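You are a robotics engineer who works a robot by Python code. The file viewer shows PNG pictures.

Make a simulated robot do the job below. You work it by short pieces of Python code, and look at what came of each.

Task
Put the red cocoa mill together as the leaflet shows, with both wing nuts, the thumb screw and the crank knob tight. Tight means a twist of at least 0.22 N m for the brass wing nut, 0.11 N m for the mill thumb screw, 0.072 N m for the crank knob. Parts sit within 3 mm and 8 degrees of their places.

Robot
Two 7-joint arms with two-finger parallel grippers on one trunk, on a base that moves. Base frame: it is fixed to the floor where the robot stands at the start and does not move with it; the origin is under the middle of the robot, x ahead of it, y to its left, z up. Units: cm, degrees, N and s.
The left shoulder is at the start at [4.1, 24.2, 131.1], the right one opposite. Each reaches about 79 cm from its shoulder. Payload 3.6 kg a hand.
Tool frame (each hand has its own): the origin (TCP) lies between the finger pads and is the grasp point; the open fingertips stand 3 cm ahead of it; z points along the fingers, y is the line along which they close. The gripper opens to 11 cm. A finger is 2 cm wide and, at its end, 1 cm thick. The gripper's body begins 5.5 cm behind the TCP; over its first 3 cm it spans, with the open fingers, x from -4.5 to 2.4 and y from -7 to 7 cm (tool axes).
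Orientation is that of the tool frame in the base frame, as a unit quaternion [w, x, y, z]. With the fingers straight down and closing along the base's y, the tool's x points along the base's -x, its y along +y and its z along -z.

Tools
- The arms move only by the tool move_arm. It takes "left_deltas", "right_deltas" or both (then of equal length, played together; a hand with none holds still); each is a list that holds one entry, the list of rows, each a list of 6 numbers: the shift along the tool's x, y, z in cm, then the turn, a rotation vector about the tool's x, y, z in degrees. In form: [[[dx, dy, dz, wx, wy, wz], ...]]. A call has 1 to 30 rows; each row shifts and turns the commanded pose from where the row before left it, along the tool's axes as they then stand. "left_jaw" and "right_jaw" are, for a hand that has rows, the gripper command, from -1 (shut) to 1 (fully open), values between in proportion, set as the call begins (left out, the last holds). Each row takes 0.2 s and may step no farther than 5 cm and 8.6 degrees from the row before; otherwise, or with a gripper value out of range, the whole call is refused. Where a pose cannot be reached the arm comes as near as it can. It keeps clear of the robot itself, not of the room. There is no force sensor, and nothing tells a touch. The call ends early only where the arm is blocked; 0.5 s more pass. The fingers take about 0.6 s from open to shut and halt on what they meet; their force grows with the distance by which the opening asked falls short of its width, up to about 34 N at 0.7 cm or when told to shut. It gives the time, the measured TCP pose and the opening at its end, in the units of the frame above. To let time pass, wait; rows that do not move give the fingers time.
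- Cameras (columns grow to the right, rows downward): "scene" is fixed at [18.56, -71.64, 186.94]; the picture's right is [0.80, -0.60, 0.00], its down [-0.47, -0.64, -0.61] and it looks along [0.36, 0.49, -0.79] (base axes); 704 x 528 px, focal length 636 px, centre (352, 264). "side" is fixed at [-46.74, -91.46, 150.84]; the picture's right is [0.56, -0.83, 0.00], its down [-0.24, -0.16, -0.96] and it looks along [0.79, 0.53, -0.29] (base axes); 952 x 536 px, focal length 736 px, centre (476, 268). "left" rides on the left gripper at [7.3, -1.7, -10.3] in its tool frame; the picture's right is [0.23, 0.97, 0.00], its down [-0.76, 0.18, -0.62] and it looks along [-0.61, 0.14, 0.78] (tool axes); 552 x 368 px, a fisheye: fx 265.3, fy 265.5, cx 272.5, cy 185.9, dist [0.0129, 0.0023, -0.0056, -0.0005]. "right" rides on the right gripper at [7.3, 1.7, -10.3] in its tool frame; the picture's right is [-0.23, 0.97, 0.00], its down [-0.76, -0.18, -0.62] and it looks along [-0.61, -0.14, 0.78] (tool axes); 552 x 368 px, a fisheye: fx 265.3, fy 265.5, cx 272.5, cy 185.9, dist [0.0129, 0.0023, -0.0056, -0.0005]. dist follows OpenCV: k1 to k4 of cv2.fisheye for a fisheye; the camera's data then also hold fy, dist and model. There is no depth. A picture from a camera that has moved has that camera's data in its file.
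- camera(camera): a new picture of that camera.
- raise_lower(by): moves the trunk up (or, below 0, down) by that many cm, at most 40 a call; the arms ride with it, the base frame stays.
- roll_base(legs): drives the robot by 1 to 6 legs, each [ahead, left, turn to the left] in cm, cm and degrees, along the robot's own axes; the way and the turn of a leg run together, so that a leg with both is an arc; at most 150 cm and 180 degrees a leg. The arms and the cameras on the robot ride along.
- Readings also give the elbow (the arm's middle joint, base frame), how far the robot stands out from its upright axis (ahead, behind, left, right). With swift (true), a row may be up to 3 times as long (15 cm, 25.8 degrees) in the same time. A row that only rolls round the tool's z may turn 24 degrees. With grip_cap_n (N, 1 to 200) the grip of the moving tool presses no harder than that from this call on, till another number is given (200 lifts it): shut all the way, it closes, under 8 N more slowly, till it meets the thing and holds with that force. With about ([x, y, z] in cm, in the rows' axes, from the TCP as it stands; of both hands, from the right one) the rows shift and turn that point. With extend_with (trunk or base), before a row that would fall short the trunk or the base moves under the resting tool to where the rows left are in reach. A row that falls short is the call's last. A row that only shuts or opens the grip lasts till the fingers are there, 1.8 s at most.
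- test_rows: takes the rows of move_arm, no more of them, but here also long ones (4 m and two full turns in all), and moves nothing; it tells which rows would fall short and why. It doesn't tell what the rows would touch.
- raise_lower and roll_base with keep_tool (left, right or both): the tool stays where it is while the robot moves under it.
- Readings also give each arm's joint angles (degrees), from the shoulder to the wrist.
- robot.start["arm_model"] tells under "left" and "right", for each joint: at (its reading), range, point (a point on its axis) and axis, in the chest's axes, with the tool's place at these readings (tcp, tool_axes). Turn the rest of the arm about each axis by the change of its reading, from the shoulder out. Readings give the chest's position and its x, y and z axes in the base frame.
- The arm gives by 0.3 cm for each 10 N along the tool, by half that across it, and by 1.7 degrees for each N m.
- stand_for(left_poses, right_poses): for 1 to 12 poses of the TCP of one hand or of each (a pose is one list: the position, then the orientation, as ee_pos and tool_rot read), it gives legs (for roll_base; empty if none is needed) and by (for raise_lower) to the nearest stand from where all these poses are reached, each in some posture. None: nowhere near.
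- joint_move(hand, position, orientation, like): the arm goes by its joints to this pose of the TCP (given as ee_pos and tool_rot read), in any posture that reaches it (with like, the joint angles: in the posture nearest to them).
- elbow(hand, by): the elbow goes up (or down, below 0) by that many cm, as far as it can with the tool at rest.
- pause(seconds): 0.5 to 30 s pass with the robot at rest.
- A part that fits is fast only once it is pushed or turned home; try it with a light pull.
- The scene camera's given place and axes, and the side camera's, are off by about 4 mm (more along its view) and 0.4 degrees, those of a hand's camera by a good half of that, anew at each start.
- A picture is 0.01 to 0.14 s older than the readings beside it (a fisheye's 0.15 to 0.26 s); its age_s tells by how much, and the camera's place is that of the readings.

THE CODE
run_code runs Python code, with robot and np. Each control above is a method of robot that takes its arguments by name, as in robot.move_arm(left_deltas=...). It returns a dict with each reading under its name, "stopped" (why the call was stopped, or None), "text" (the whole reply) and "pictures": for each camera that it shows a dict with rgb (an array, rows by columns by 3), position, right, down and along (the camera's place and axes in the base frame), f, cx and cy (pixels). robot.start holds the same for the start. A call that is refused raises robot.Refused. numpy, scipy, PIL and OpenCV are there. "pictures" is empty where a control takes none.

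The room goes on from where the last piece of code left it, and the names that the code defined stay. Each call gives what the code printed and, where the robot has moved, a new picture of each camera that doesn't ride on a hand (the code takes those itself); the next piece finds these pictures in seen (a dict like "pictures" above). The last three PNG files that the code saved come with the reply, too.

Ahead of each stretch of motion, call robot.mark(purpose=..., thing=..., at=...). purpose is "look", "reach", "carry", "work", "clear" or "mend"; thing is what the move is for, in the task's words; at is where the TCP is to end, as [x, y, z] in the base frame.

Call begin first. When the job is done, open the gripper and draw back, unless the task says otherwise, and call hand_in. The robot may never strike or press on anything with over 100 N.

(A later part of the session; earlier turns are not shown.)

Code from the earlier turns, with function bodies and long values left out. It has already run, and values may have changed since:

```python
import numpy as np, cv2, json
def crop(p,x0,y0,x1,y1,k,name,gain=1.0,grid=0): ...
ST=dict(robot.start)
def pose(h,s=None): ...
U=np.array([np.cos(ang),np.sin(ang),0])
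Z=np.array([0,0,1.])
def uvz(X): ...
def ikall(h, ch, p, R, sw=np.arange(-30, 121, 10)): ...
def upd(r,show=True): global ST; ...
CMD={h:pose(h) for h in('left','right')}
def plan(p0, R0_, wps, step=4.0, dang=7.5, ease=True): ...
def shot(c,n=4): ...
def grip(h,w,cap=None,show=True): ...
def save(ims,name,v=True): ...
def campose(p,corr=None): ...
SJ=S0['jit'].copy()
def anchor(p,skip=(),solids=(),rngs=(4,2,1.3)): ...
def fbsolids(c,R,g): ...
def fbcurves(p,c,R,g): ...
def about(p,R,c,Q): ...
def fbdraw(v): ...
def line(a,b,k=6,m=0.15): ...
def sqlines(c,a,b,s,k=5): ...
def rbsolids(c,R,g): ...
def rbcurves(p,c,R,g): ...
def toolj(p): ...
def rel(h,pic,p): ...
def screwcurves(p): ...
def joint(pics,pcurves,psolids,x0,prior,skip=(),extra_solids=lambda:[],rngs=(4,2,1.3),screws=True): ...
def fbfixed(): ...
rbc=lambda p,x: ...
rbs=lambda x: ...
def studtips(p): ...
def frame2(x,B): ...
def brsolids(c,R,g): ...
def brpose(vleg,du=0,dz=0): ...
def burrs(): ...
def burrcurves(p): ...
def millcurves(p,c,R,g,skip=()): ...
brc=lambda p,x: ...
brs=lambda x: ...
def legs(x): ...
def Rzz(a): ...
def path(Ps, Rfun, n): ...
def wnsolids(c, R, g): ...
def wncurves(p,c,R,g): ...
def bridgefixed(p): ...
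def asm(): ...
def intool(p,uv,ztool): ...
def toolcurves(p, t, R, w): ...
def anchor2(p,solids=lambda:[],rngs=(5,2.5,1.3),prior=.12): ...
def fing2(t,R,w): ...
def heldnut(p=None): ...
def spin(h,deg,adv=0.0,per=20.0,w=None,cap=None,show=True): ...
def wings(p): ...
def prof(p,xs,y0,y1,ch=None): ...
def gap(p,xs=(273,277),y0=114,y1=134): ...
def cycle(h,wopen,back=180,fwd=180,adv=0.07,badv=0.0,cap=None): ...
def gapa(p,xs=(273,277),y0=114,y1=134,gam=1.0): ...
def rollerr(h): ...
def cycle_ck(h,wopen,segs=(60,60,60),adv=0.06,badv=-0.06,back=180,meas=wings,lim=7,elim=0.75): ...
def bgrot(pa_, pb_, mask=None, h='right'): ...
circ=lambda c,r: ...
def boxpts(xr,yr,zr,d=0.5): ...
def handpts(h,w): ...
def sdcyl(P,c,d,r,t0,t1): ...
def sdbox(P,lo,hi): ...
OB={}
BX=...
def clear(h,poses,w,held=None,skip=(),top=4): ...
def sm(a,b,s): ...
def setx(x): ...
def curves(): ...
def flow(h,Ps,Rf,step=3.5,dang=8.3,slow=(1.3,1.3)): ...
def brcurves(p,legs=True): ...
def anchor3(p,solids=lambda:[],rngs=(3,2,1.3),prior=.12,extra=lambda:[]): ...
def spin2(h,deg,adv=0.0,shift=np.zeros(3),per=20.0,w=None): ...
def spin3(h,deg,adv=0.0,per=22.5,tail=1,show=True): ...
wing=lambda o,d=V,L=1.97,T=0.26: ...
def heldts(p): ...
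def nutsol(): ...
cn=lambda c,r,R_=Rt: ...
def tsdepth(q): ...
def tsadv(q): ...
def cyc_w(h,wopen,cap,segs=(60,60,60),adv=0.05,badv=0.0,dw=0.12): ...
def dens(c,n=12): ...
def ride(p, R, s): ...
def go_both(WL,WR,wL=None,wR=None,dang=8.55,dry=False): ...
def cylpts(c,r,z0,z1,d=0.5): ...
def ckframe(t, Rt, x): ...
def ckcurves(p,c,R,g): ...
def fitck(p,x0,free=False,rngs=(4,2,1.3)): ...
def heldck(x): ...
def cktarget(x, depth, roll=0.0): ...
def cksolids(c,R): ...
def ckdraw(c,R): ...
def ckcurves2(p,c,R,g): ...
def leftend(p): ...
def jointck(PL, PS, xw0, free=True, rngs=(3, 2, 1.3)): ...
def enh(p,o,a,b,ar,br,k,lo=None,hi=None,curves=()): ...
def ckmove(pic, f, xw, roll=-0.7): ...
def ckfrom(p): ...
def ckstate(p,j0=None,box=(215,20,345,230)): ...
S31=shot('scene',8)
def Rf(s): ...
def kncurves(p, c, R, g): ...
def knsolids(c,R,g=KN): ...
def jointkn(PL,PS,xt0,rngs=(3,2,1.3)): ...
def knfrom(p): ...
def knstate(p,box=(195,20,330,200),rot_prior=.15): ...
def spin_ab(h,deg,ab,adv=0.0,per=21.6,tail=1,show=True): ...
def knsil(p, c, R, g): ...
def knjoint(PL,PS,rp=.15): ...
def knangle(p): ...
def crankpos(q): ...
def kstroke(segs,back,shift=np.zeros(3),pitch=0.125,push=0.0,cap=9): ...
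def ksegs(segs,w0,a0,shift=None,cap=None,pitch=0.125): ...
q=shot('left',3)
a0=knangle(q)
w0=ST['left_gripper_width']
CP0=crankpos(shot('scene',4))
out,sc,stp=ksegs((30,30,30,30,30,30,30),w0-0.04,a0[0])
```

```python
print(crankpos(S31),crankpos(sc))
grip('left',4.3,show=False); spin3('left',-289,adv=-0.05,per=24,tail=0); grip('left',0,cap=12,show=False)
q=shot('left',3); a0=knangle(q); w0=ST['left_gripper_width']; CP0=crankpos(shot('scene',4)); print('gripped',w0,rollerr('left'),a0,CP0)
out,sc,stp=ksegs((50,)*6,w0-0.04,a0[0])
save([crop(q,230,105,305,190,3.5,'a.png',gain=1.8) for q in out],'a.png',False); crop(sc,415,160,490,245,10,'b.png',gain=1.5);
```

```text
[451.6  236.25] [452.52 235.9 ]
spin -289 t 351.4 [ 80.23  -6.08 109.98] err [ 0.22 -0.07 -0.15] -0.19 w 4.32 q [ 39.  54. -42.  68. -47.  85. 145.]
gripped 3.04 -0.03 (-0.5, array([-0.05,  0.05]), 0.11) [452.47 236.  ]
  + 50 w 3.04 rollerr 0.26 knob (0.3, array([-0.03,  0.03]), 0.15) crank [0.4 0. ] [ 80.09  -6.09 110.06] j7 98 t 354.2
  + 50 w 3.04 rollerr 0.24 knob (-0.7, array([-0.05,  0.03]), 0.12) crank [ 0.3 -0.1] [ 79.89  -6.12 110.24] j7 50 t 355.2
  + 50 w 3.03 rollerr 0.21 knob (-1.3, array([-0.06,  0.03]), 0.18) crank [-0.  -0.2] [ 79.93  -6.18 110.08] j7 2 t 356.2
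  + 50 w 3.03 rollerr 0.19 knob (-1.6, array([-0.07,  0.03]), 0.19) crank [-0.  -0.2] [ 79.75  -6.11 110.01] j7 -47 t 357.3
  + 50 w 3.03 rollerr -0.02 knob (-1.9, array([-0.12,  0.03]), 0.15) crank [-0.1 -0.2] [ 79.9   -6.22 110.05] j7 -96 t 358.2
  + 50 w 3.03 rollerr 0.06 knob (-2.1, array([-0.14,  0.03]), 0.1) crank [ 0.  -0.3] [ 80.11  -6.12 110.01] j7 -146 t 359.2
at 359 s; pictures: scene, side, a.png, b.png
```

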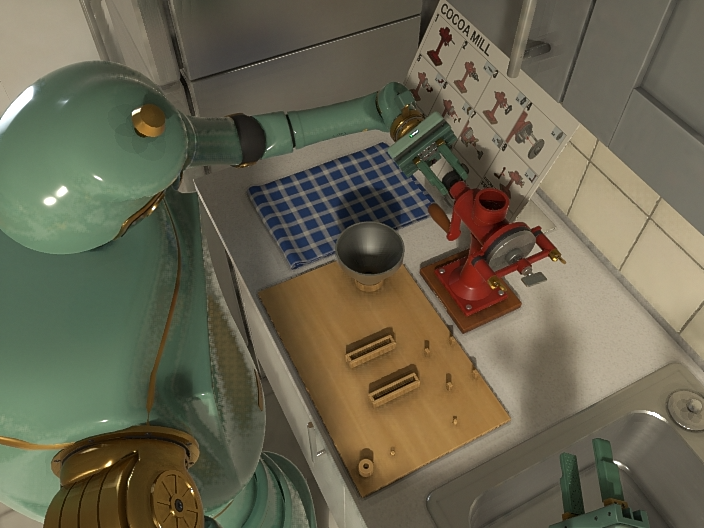

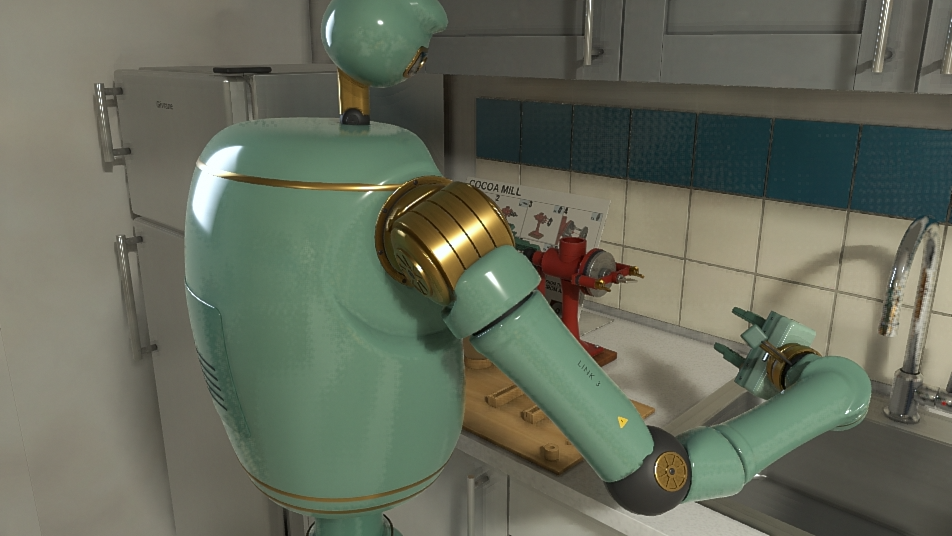

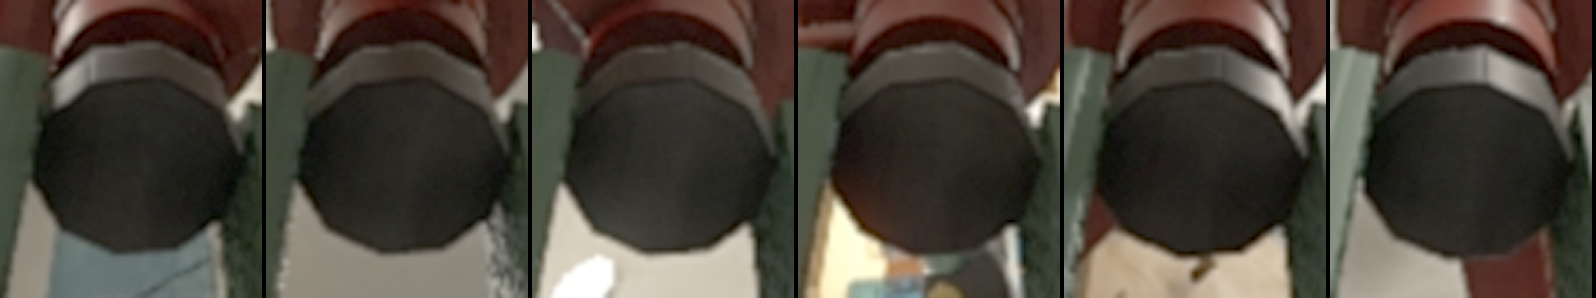

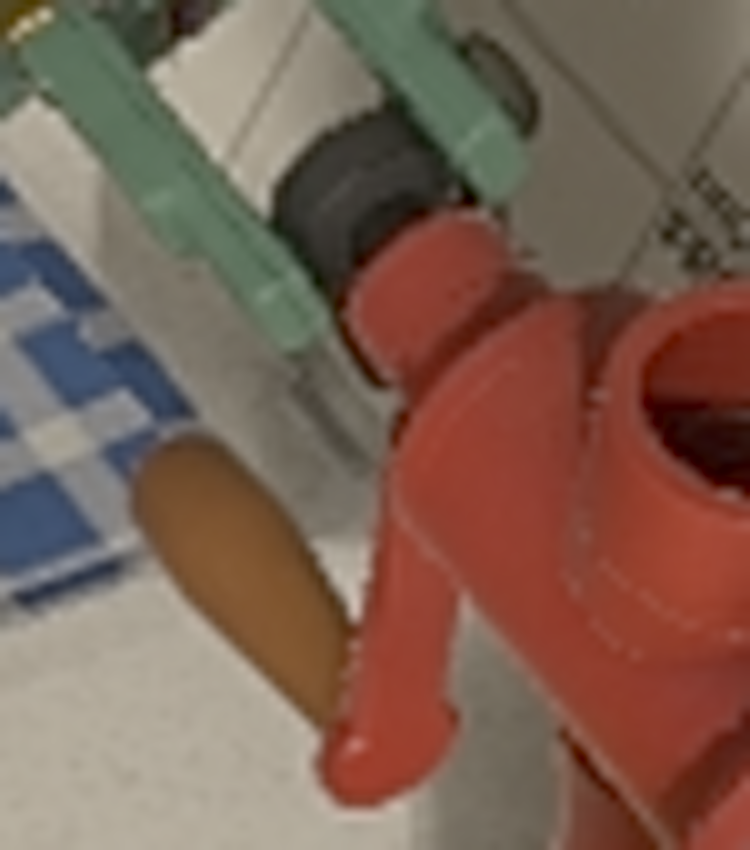

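```python
K5=out; SK5=sc
grip('left',4.3,show=False); spin3('left',-290,adv=-0.1,per=24,tail=0); grip('left',0,cap=12,show=False)
q=shot('left',3); a0=knangle(q); w0=ST['left_gripper_width']; CP0=crankpos(shot('scene',4)); print('gripped',w0,rollerr('left'),a0,CP0)
out,sc,stp=ksegs((50,50,50,28,28,28,28,28),w0-0.02,a0[0],pitch=0.1)
save([crop(q,230,105,305,190,3.2,'a.png',gain=1.8) for q in out],'a.png',False); crop(sc,415,160,490,245,10,'b.png',gain=1.5);
```

```text
spin -290 t 363.0 [ 80.04  -6.23 110.07] err [ 0.03 -0.21 -0.06] -0.2 w 4.35 q [ 38.  54. -40.  69. -48.  85. 137.]
gripped 3.09 -0.12 (-1.0, array([-0.12,  0.06]), 0.27) [452.66 235.99]
  + 50 w 3.09 rollerr -0.09 knob (-0.2, array([-0.11,  0.04]), 0.25) crank [ 0.5 -0. ] [ 80.08  -6.12 110.14] j7 89 t 366.2
  + 50 w 3.09 rollerr 0.0 knob (-0.0, array([-0.1 ,  0.04]), 0.31) crank [ 0.4 -0.2] [ 80.03  -6.07 110.17] j7 41 t 367.1
  + 50 w 3.09 rollerr 0.06 knob (0.2, array([-0.09,  0.03]), 0.32) crank [ 0.3 -0.3] [ 79.96  -6.12 110.19] j7 -8 t 368.1
  + 28 w 3.06 rollerr 0.07 knob (0.2, array([-0.11,  0.04]), 0.3) crank [ 0.1 -0.3] [ 79.99  -6.12 110.16] j7 -35 t 369.1
  + 28 w 3.09 rollerr -0.08 knob (2.9, array([-0.18,  0.02]), 0.33) crank [-0.  -0.5] [ 79.96  -6.15 109.92] j7 -62 t 369.9
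code170:15: RuntimeWarning: invalid value encountered in divide
  return np.array([(m*xx).sum(),(m*yy).sum()])/m.sum()
  + 28 w 3.08 rollerr -0.12 knob (2.2, array([-0.21,  0.03]), 0.26) crank [nan nan] [ 80.    -6.28 110.07] j7 -90 t 370.8
  + 28 w 3.09 rollerr -0.2 knob (-2.6, array([-0.36,  0.04]), 0.28) crank [nan nan] [ 80.    -6.15 110.15] j7 -118 t 371.7
  + 28 w 3.03 rollerr -0.02 knob (16.6, array([-0.09, -0.09]), 0.25) crank [nan nan] [ 79.82  -6.18 110.32] j7 -146 t 372.7
at 373 s; pictures: scene, side, a.png, b.png
```

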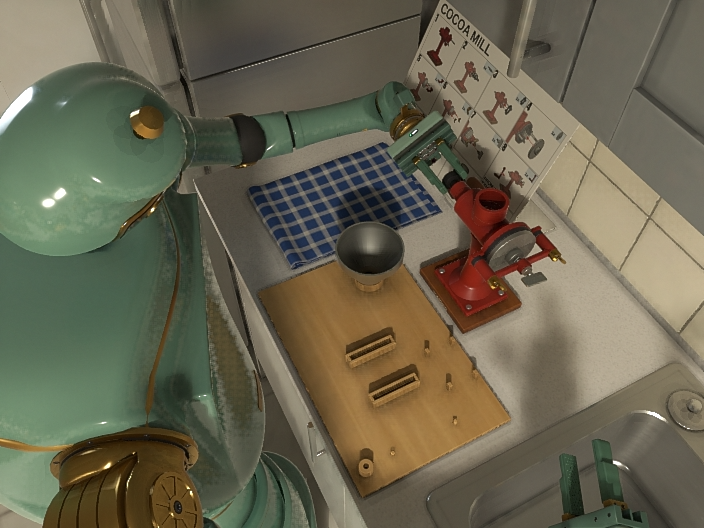

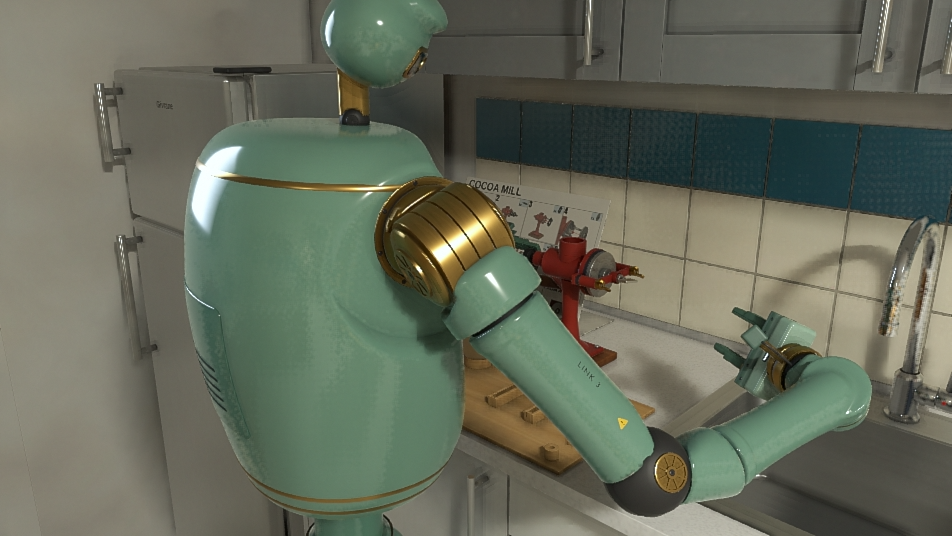

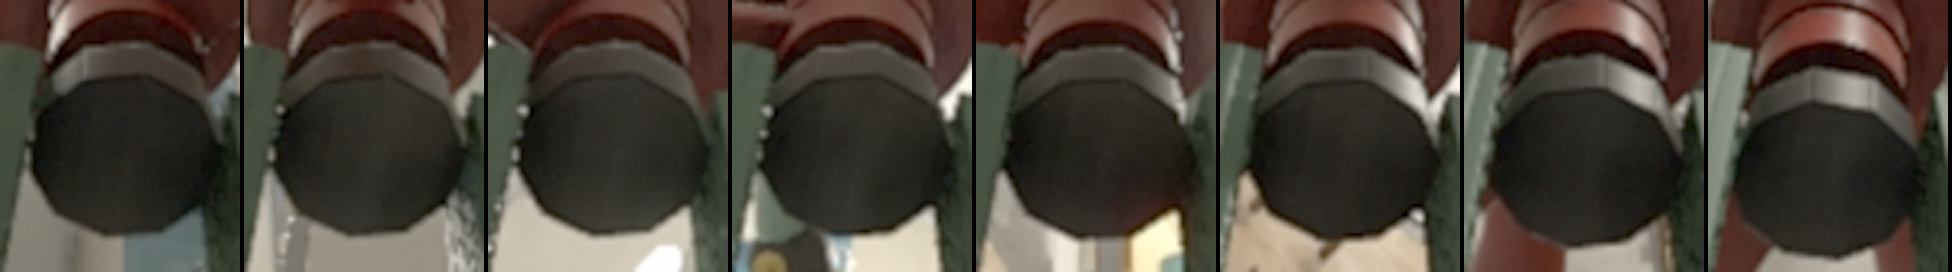

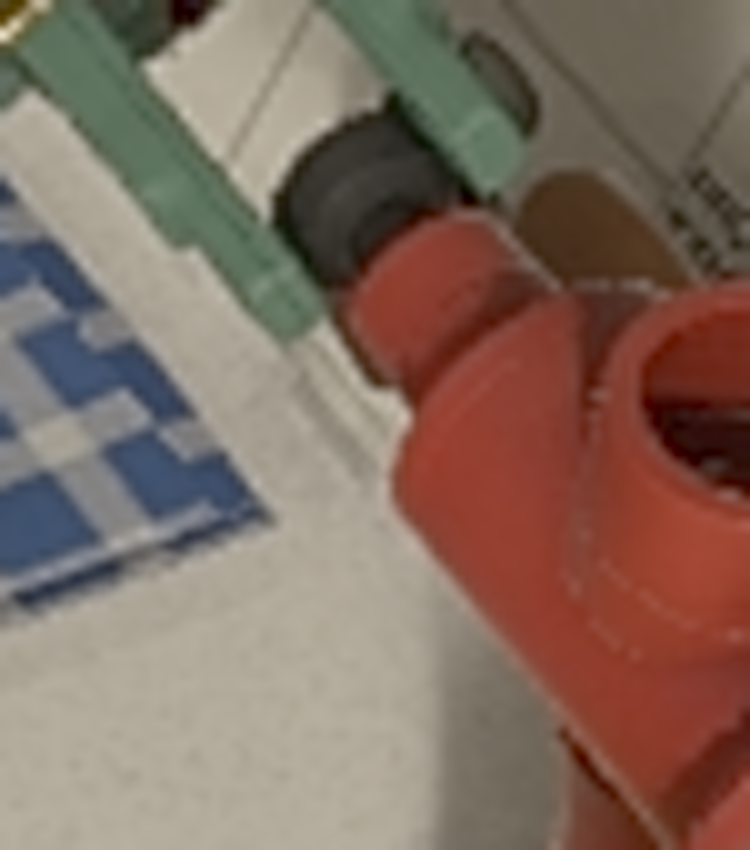

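```python
r=upd(robot.pause(seconds=0.5),False); print(uvz(pose('left')[0]),rollerr('left'),ST['left_gripper_width'])
L50=shot('left',8); S50=shot('scene',8); S50['jit']=SJ.copy(); R72=shot('right',6); D50=shot('side',6)
crop(L50,0,0,552,368,2.6,'a.png',gain=1.4,grid=50)
save([crop(S50,410,140,560,290,5.5,'b.png',gain=1.4,grid=20),crop(R72,150,0,330,120,5.5,'b.png',gain=1.5,grid=20)],'b.png',False)
save([crop(q,0,0,552,368,1.15,'c.png',gain=1.4) for q in out[-3:]],'c.png',False)
```

```text
[ 79.82  -6.18 110.32] 0.22 3.02
at 373 s; pictures: scene, side, a.png, b.png, c.png
```

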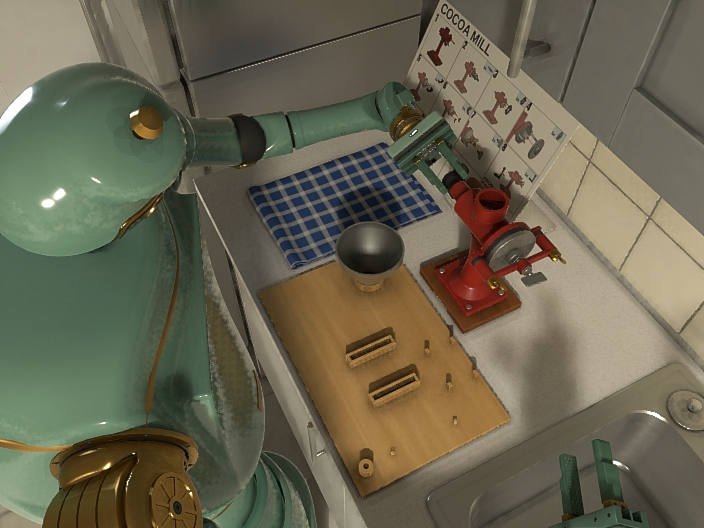

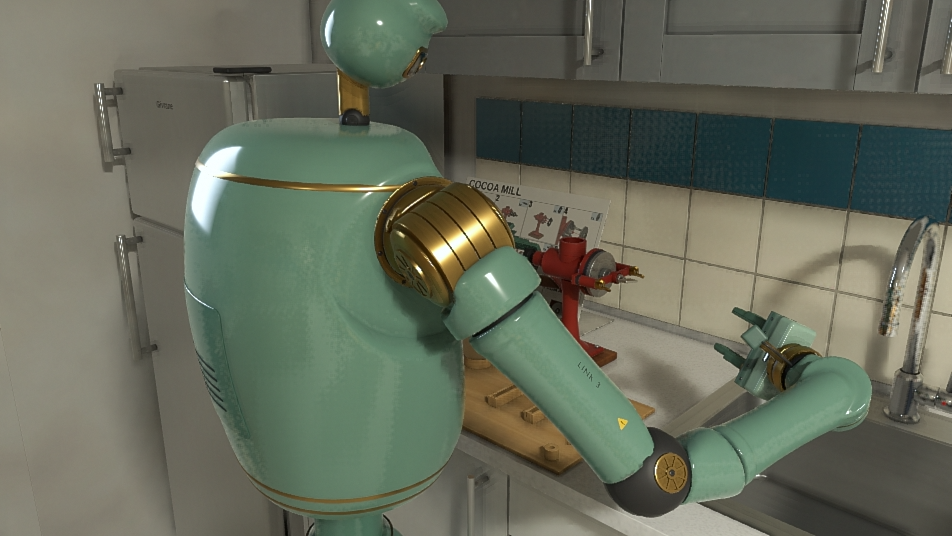

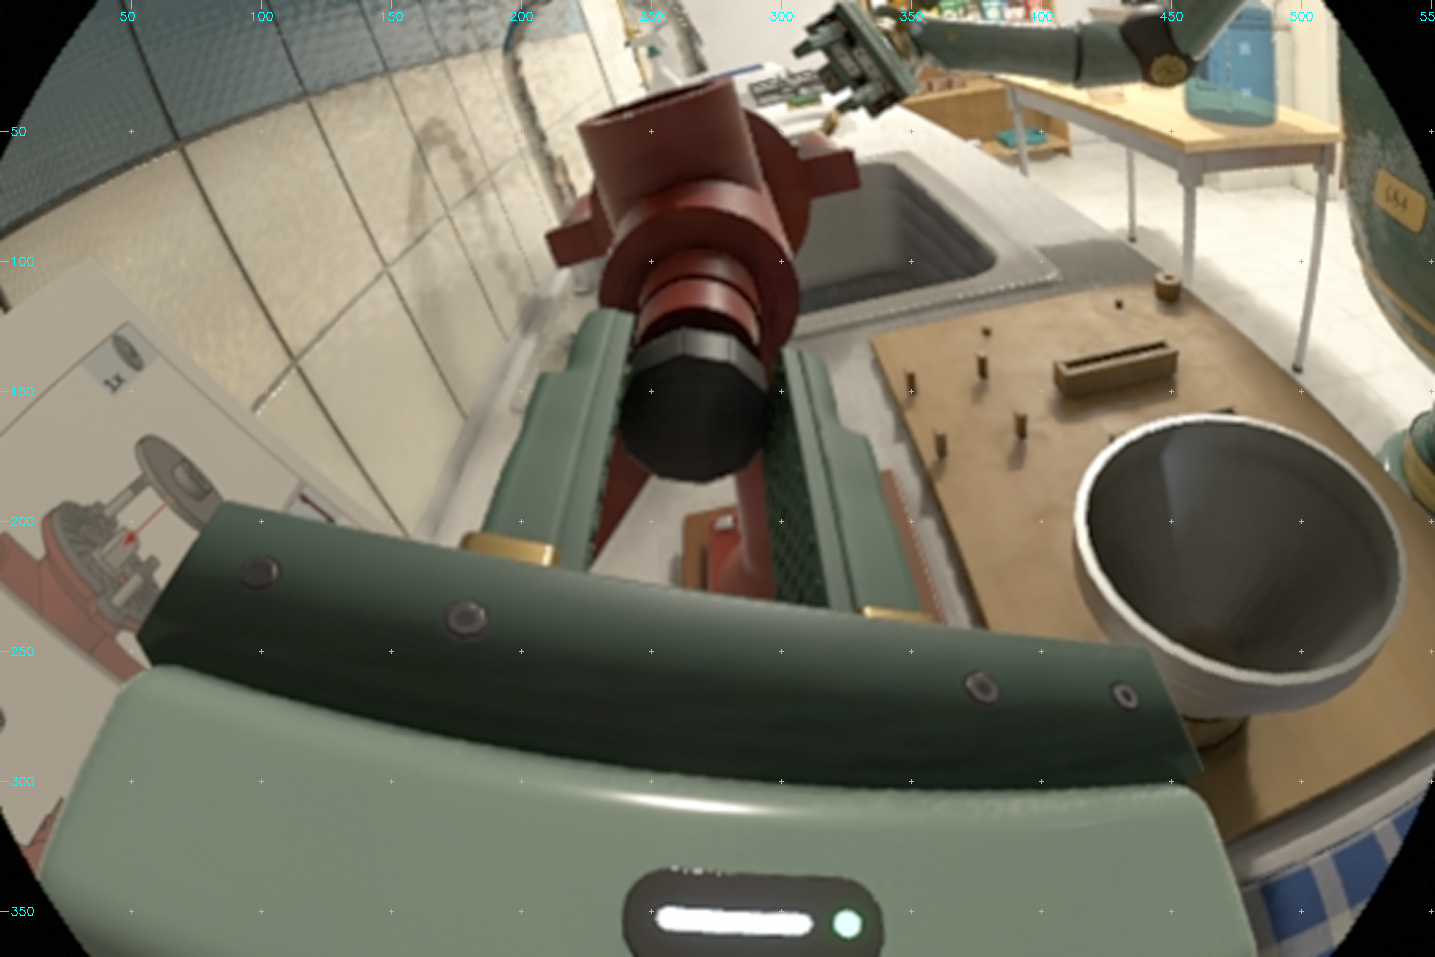

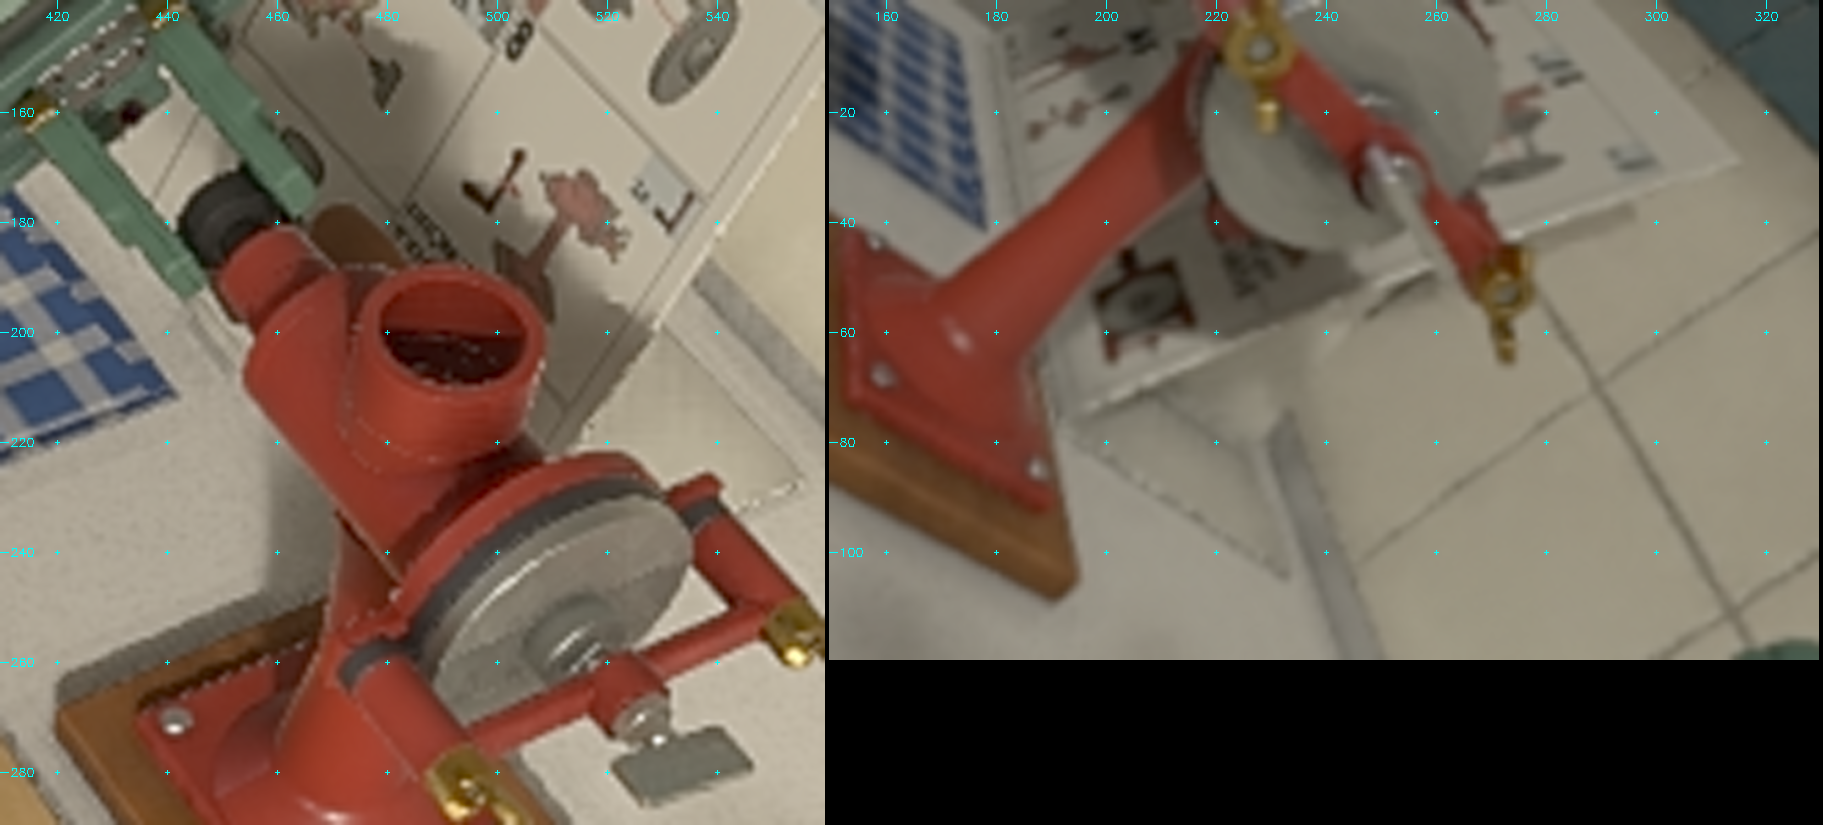

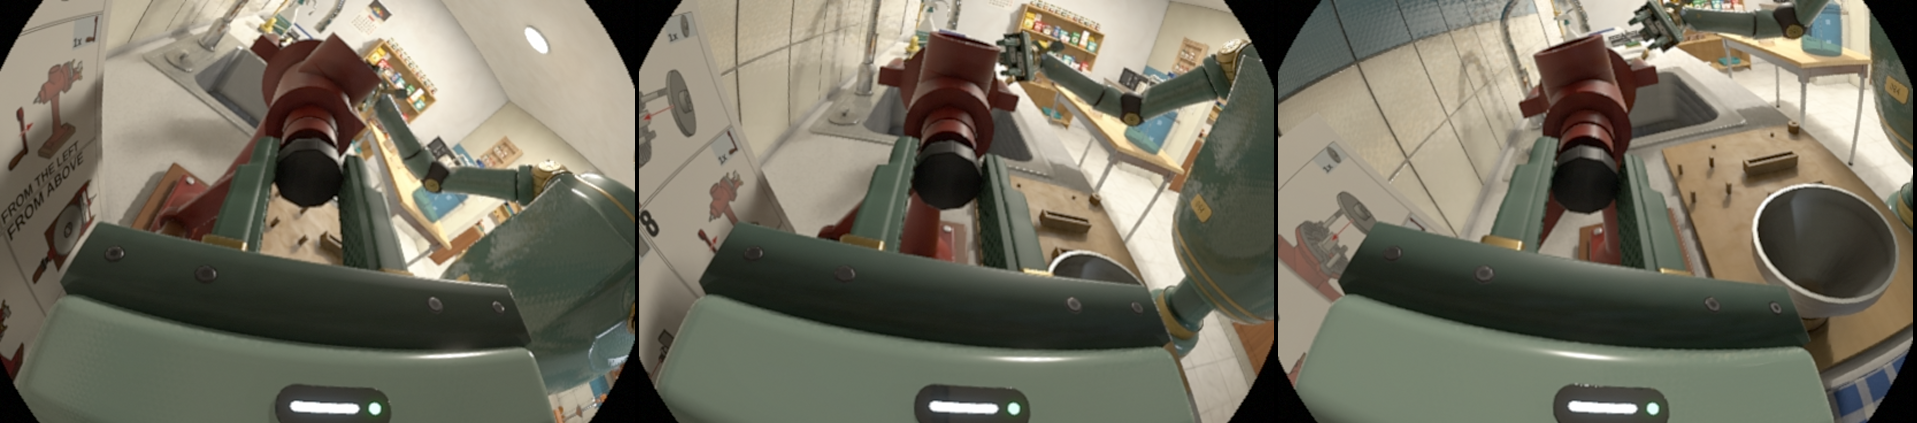

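```python
import inspect
ps=shot('scene'); ps['jit']=SJ; pd=shot('side'); pl=shot('left'); pr=shot('right')
a=crop(ps,330,100,620,330,4,'a.png',1.2,20)
b=crop(pl,0,0,552,368,2,'b.png',1.2); c=crop(pr,0,0,552,368,2,'c.png',1.2)
save([b,c],'b.png')
d=crop(pd,0,0,952,536,2,'d.png',1.2)
print(ST['text'] if 'text' in ST else ST.keys())
print(OB.keys(),BX.keys())
for k,v in OB.items(): print(k,v)
for k,v in BX.items(): print(k,v)
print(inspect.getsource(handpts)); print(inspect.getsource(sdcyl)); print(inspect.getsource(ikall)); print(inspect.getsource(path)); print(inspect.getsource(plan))
```

```text
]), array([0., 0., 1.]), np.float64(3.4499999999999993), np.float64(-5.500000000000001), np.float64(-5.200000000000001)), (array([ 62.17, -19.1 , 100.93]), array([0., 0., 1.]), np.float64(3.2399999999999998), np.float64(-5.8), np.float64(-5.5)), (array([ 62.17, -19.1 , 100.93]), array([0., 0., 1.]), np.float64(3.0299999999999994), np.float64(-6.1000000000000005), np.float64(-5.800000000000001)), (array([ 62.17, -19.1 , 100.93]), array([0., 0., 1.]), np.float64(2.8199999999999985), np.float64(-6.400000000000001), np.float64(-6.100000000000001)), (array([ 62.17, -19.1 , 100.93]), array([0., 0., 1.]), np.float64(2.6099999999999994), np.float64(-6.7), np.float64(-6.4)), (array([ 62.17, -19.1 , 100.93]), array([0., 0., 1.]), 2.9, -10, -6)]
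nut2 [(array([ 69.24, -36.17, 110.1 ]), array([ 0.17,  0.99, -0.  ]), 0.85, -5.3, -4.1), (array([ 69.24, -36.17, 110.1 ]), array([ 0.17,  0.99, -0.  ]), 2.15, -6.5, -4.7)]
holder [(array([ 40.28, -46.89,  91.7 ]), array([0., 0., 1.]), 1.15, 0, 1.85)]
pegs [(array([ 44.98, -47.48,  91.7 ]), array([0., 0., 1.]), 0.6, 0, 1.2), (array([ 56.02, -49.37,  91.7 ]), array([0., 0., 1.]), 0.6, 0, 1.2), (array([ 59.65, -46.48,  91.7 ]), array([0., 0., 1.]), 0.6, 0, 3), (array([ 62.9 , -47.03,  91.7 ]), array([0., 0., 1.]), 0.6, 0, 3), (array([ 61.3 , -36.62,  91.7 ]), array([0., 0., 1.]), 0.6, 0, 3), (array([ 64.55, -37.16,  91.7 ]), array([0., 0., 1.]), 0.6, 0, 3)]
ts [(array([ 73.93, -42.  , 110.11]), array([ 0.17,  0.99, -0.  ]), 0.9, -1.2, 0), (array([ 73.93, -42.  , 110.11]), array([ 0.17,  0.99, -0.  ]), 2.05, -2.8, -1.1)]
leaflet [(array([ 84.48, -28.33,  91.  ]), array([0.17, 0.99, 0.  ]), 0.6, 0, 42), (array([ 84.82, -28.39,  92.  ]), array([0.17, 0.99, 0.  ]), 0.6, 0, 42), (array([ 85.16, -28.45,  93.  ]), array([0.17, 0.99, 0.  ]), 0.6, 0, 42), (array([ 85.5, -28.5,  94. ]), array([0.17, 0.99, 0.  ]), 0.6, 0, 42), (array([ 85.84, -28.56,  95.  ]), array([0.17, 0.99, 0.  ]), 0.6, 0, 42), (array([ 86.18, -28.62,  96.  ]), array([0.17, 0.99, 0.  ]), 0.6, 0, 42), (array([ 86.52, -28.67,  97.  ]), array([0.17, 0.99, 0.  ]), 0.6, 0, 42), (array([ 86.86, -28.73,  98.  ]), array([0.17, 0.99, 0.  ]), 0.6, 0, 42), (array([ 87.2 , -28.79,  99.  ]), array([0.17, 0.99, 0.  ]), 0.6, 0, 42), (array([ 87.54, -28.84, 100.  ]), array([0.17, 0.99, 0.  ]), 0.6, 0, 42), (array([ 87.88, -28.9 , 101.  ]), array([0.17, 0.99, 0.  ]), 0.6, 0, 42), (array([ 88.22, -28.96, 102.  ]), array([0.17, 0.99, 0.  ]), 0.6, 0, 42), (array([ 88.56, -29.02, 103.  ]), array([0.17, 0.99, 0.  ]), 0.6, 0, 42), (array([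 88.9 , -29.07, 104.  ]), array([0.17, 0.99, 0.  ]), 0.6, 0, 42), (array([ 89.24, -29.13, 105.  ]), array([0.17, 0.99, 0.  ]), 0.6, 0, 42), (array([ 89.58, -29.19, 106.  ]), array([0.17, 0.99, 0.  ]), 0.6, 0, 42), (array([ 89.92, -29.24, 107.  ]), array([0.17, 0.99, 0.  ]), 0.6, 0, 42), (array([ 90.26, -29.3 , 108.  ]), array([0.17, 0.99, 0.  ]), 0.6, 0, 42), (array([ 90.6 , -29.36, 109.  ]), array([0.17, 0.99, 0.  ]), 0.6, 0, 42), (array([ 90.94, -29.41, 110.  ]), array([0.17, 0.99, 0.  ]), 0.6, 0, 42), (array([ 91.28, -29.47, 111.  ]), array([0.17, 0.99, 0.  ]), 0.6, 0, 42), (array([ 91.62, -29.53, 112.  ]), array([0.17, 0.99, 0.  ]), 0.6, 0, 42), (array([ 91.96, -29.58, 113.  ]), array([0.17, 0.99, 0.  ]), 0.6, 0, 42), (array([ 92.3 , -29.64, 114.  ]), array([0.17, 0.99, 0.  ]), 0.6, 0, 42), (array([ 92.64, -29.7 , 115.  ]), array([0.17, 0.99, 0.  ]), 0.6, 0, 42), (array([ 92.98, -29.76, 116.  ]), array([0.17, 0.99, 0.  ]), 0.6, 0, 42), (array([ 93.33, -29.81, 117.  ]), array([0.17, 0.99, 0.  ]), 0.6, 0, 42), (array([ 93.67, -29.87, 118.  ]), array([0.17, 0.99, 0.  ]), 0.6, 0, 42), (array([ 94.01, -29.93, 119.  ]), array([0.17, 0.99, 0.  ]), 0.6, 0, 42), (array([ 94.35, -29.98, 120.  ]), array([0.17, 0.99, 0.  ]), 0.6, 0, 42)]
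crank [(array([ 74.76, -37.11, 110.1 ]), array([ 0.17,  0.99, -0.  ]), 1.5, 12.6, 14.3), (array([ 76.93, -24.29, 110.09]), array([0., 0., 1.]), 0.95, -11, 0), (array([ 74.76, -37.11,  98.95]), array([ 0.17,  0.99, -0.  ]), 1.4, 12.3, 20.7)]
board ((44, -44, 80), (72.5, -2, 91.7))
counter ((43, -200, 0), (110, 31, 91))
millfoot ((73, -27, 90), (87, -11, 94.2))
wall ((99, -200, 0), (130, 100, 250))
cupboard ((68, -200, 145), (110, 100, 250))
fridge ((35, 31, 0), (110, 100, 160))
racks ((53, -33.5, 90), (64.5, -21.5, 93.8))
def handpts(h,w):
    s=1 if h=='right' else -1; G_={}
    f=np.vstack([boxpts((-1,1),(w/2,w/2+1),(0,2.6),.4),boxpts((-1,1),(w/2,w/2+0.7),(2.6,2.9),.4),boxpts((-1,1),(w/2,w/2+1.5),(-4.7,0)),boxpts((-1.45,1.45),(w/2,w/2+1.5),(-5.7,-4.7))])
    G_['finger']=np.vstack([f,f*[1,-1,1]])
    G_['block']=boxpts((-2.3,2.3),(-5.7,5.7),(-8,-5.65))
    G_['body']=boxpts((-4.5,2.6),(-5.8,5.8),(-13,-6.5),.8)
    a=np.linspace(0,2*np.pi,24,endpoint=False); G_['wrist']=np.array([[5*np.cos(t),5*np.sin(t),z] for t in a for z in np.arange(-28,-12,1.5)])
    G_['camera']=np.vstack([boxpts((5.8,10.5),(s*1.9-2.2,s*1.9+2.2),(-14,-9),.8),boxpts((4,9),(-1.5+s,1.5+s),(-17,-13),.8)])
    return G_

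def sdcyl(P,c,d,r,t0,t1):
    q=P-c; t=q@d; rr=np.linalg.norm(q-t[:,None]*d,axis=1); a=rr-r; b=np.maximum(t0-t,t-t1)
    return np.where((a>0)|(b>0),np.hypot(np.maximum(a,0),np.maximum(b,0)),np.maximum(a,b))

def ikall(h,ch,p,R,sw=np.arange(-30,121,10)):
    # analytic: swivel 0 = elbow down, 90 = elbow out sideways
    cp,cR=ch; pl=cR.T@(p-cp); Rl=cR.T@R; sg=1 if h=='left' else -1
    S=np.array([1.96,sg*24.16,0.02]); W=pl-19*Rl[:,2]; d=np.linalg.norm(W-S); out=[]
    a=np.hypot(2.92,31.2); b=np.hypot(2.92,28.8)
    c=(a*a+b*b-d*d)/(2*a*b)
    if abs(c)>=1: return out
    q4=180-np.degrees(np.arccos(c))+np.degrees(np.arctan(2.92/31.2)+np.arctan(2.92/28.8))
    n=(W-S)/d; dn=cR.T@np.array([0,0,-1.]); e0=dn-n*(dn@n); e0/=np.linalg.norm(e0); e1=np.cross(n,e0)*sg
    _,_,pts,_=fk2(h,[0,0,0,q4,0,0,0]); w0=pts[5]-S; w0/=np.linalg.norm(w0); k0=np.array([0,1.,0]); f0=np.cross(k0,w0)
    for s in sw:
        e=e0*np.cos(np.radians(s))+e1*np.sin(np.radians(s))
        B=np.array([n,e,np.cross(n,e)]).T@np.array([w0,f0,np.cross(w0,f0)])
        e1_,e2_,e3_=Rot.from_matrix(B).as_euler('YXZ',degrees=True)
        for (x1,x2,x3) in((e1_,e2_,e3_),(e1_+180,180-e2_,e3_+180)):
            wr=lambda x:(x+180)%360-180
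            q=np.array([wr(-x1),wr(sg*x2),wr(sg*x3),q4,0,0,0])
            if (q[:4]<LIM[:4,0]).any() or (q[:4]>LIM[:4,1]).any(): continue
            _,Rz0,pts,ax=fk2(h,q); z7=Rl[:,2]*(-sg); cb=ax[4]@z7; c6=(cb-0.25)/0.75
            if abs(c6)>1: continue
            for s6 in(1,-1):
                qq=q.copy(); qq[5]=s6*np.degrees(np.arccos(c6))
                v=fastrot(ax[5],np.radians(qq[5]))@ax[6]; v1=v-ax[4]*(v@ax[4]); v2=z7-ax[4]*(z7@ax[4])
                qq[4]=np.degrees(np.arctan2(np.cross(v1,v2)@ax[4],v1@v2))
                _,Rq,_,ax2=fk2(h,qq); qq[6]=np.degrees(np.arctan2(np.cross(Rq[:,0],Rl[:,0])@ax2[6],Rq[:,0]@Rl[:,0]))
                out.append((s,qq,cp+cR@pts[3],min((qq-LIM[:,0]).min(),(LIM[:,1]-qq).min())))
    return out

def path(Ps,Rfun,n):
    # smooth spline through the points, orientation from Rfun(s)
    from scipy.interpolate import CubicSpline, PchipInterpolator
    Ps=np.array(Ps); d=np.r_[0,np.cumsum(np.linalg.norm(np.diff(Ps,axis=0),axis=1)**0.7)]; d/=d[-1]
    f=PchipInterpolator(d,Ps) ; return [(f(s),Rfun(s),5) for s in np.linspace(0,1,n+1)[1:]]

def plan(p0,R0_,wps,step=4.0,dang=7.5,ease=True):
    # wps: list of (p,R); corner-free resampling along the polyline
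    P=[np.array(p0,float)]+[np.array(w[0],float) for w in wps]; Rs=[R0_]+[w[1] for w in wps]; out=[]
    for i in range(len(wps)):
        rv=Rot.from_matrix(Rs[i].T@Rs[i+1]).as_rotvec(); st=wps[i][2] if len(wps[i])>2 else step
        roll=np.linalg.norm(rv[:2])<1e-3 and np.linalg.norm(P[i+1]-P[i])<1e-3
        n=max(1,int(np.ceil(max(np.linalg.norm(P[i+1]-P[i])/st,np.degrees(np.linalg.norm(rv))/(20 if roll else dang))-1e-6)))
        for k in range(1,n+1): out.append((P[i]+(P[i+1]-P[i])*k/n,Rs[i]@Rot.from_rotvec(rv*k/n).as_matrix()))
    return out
at 373 s; pictures: c.png, b.png, d.png
```

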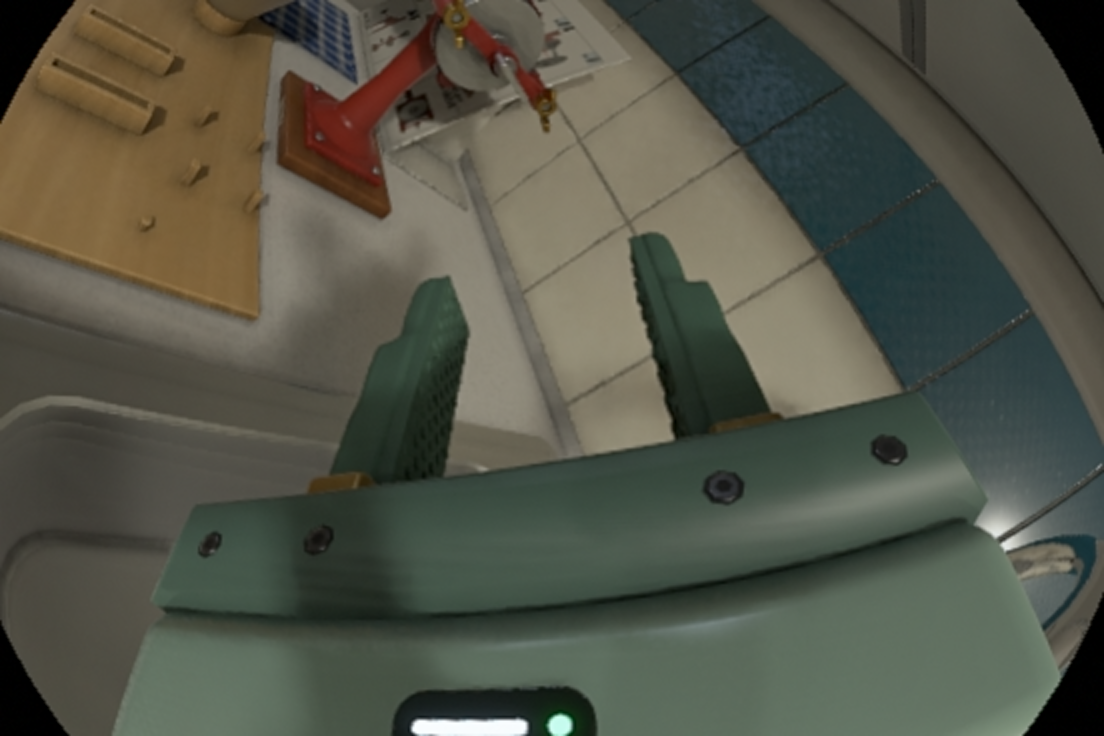

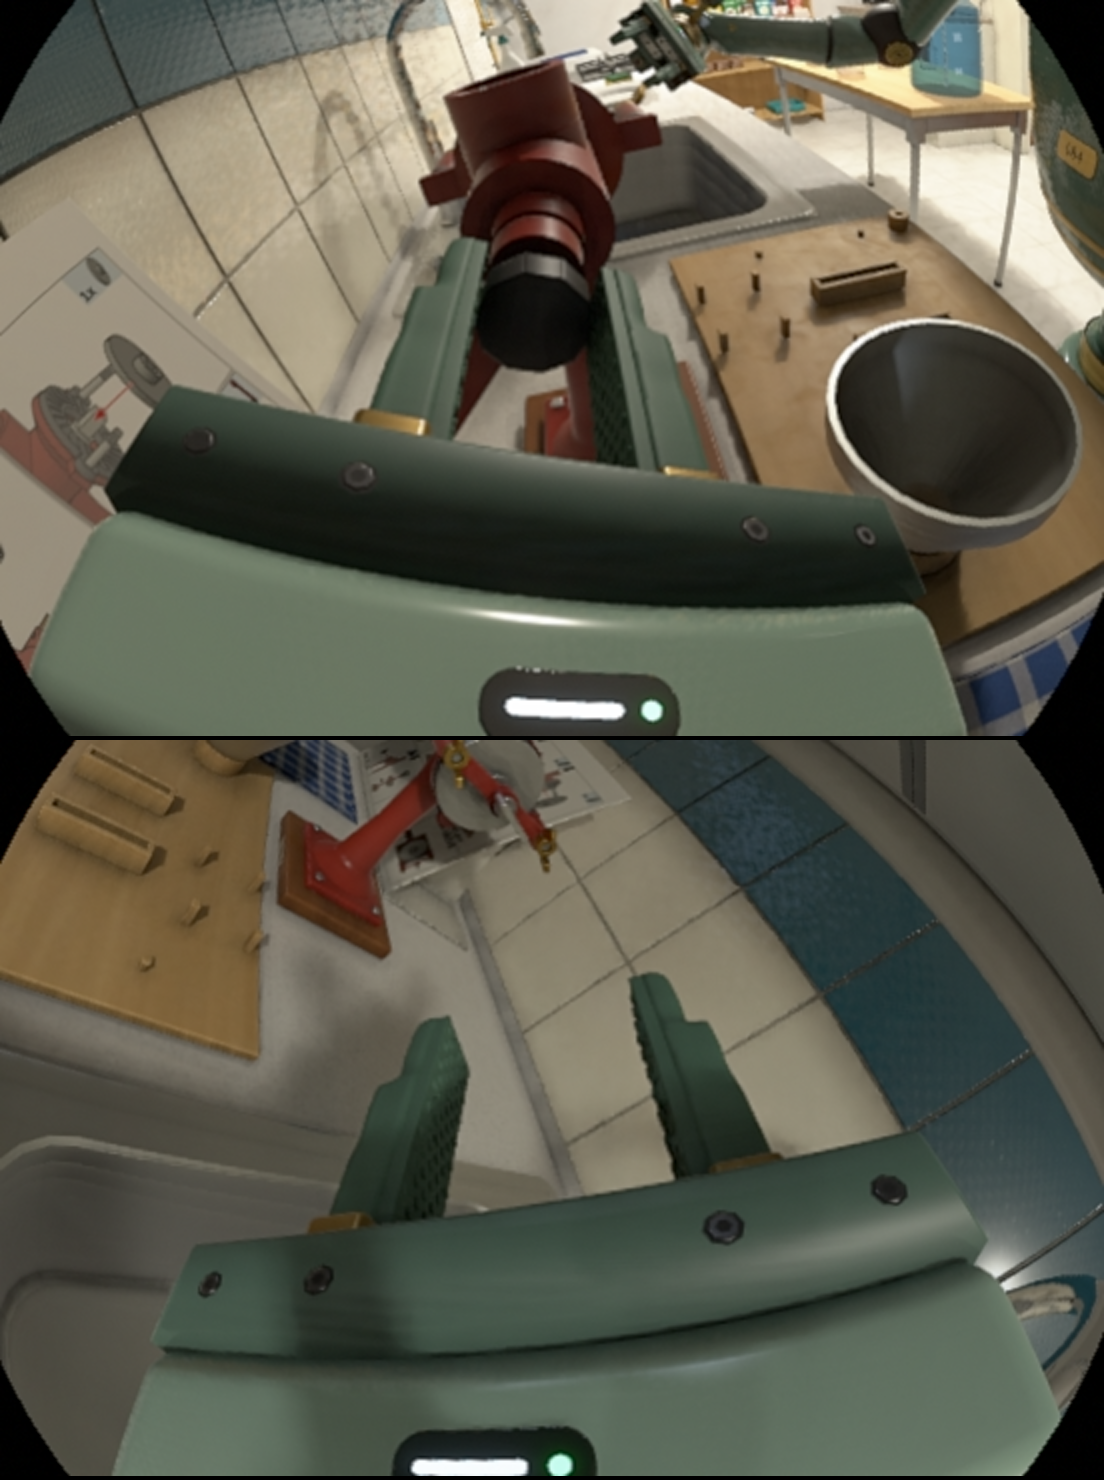

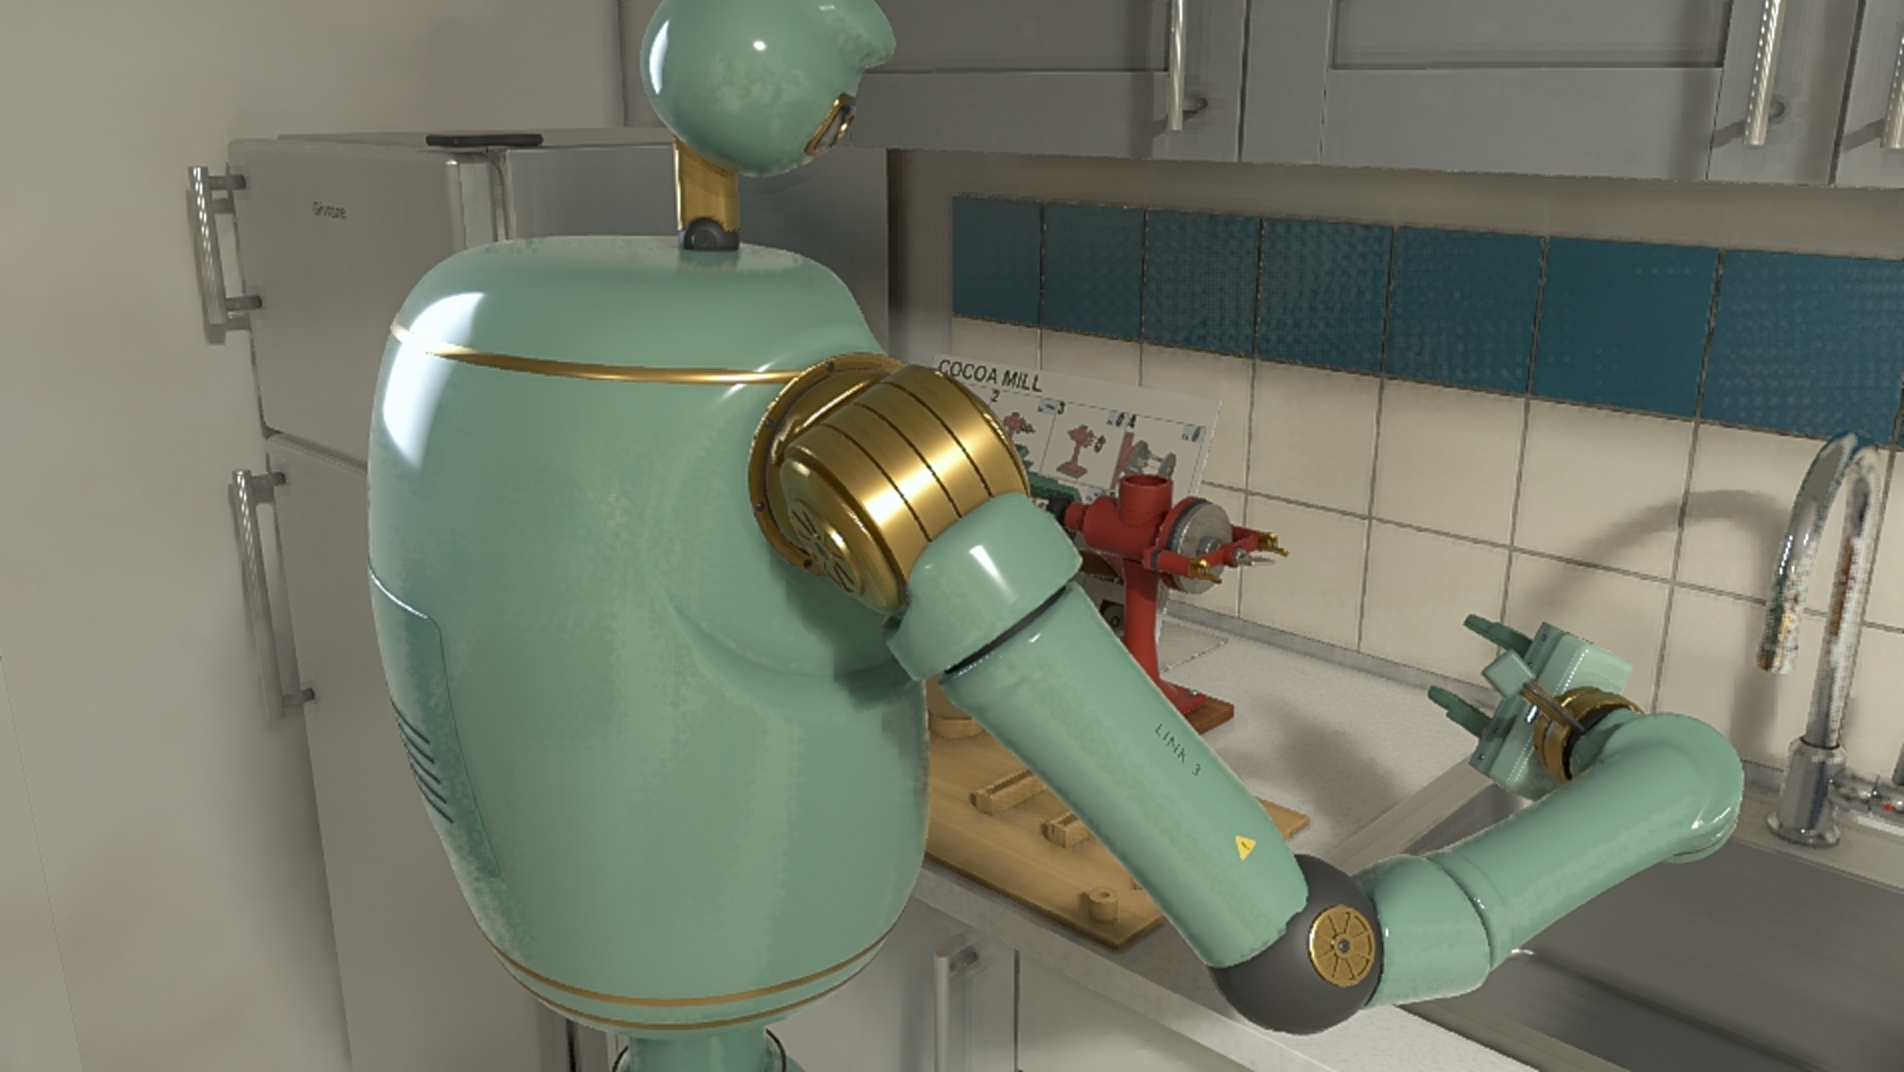

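View /tmp/a.png

```text
The path /tmp/a.png does not exist. Please provide a valid path.
```

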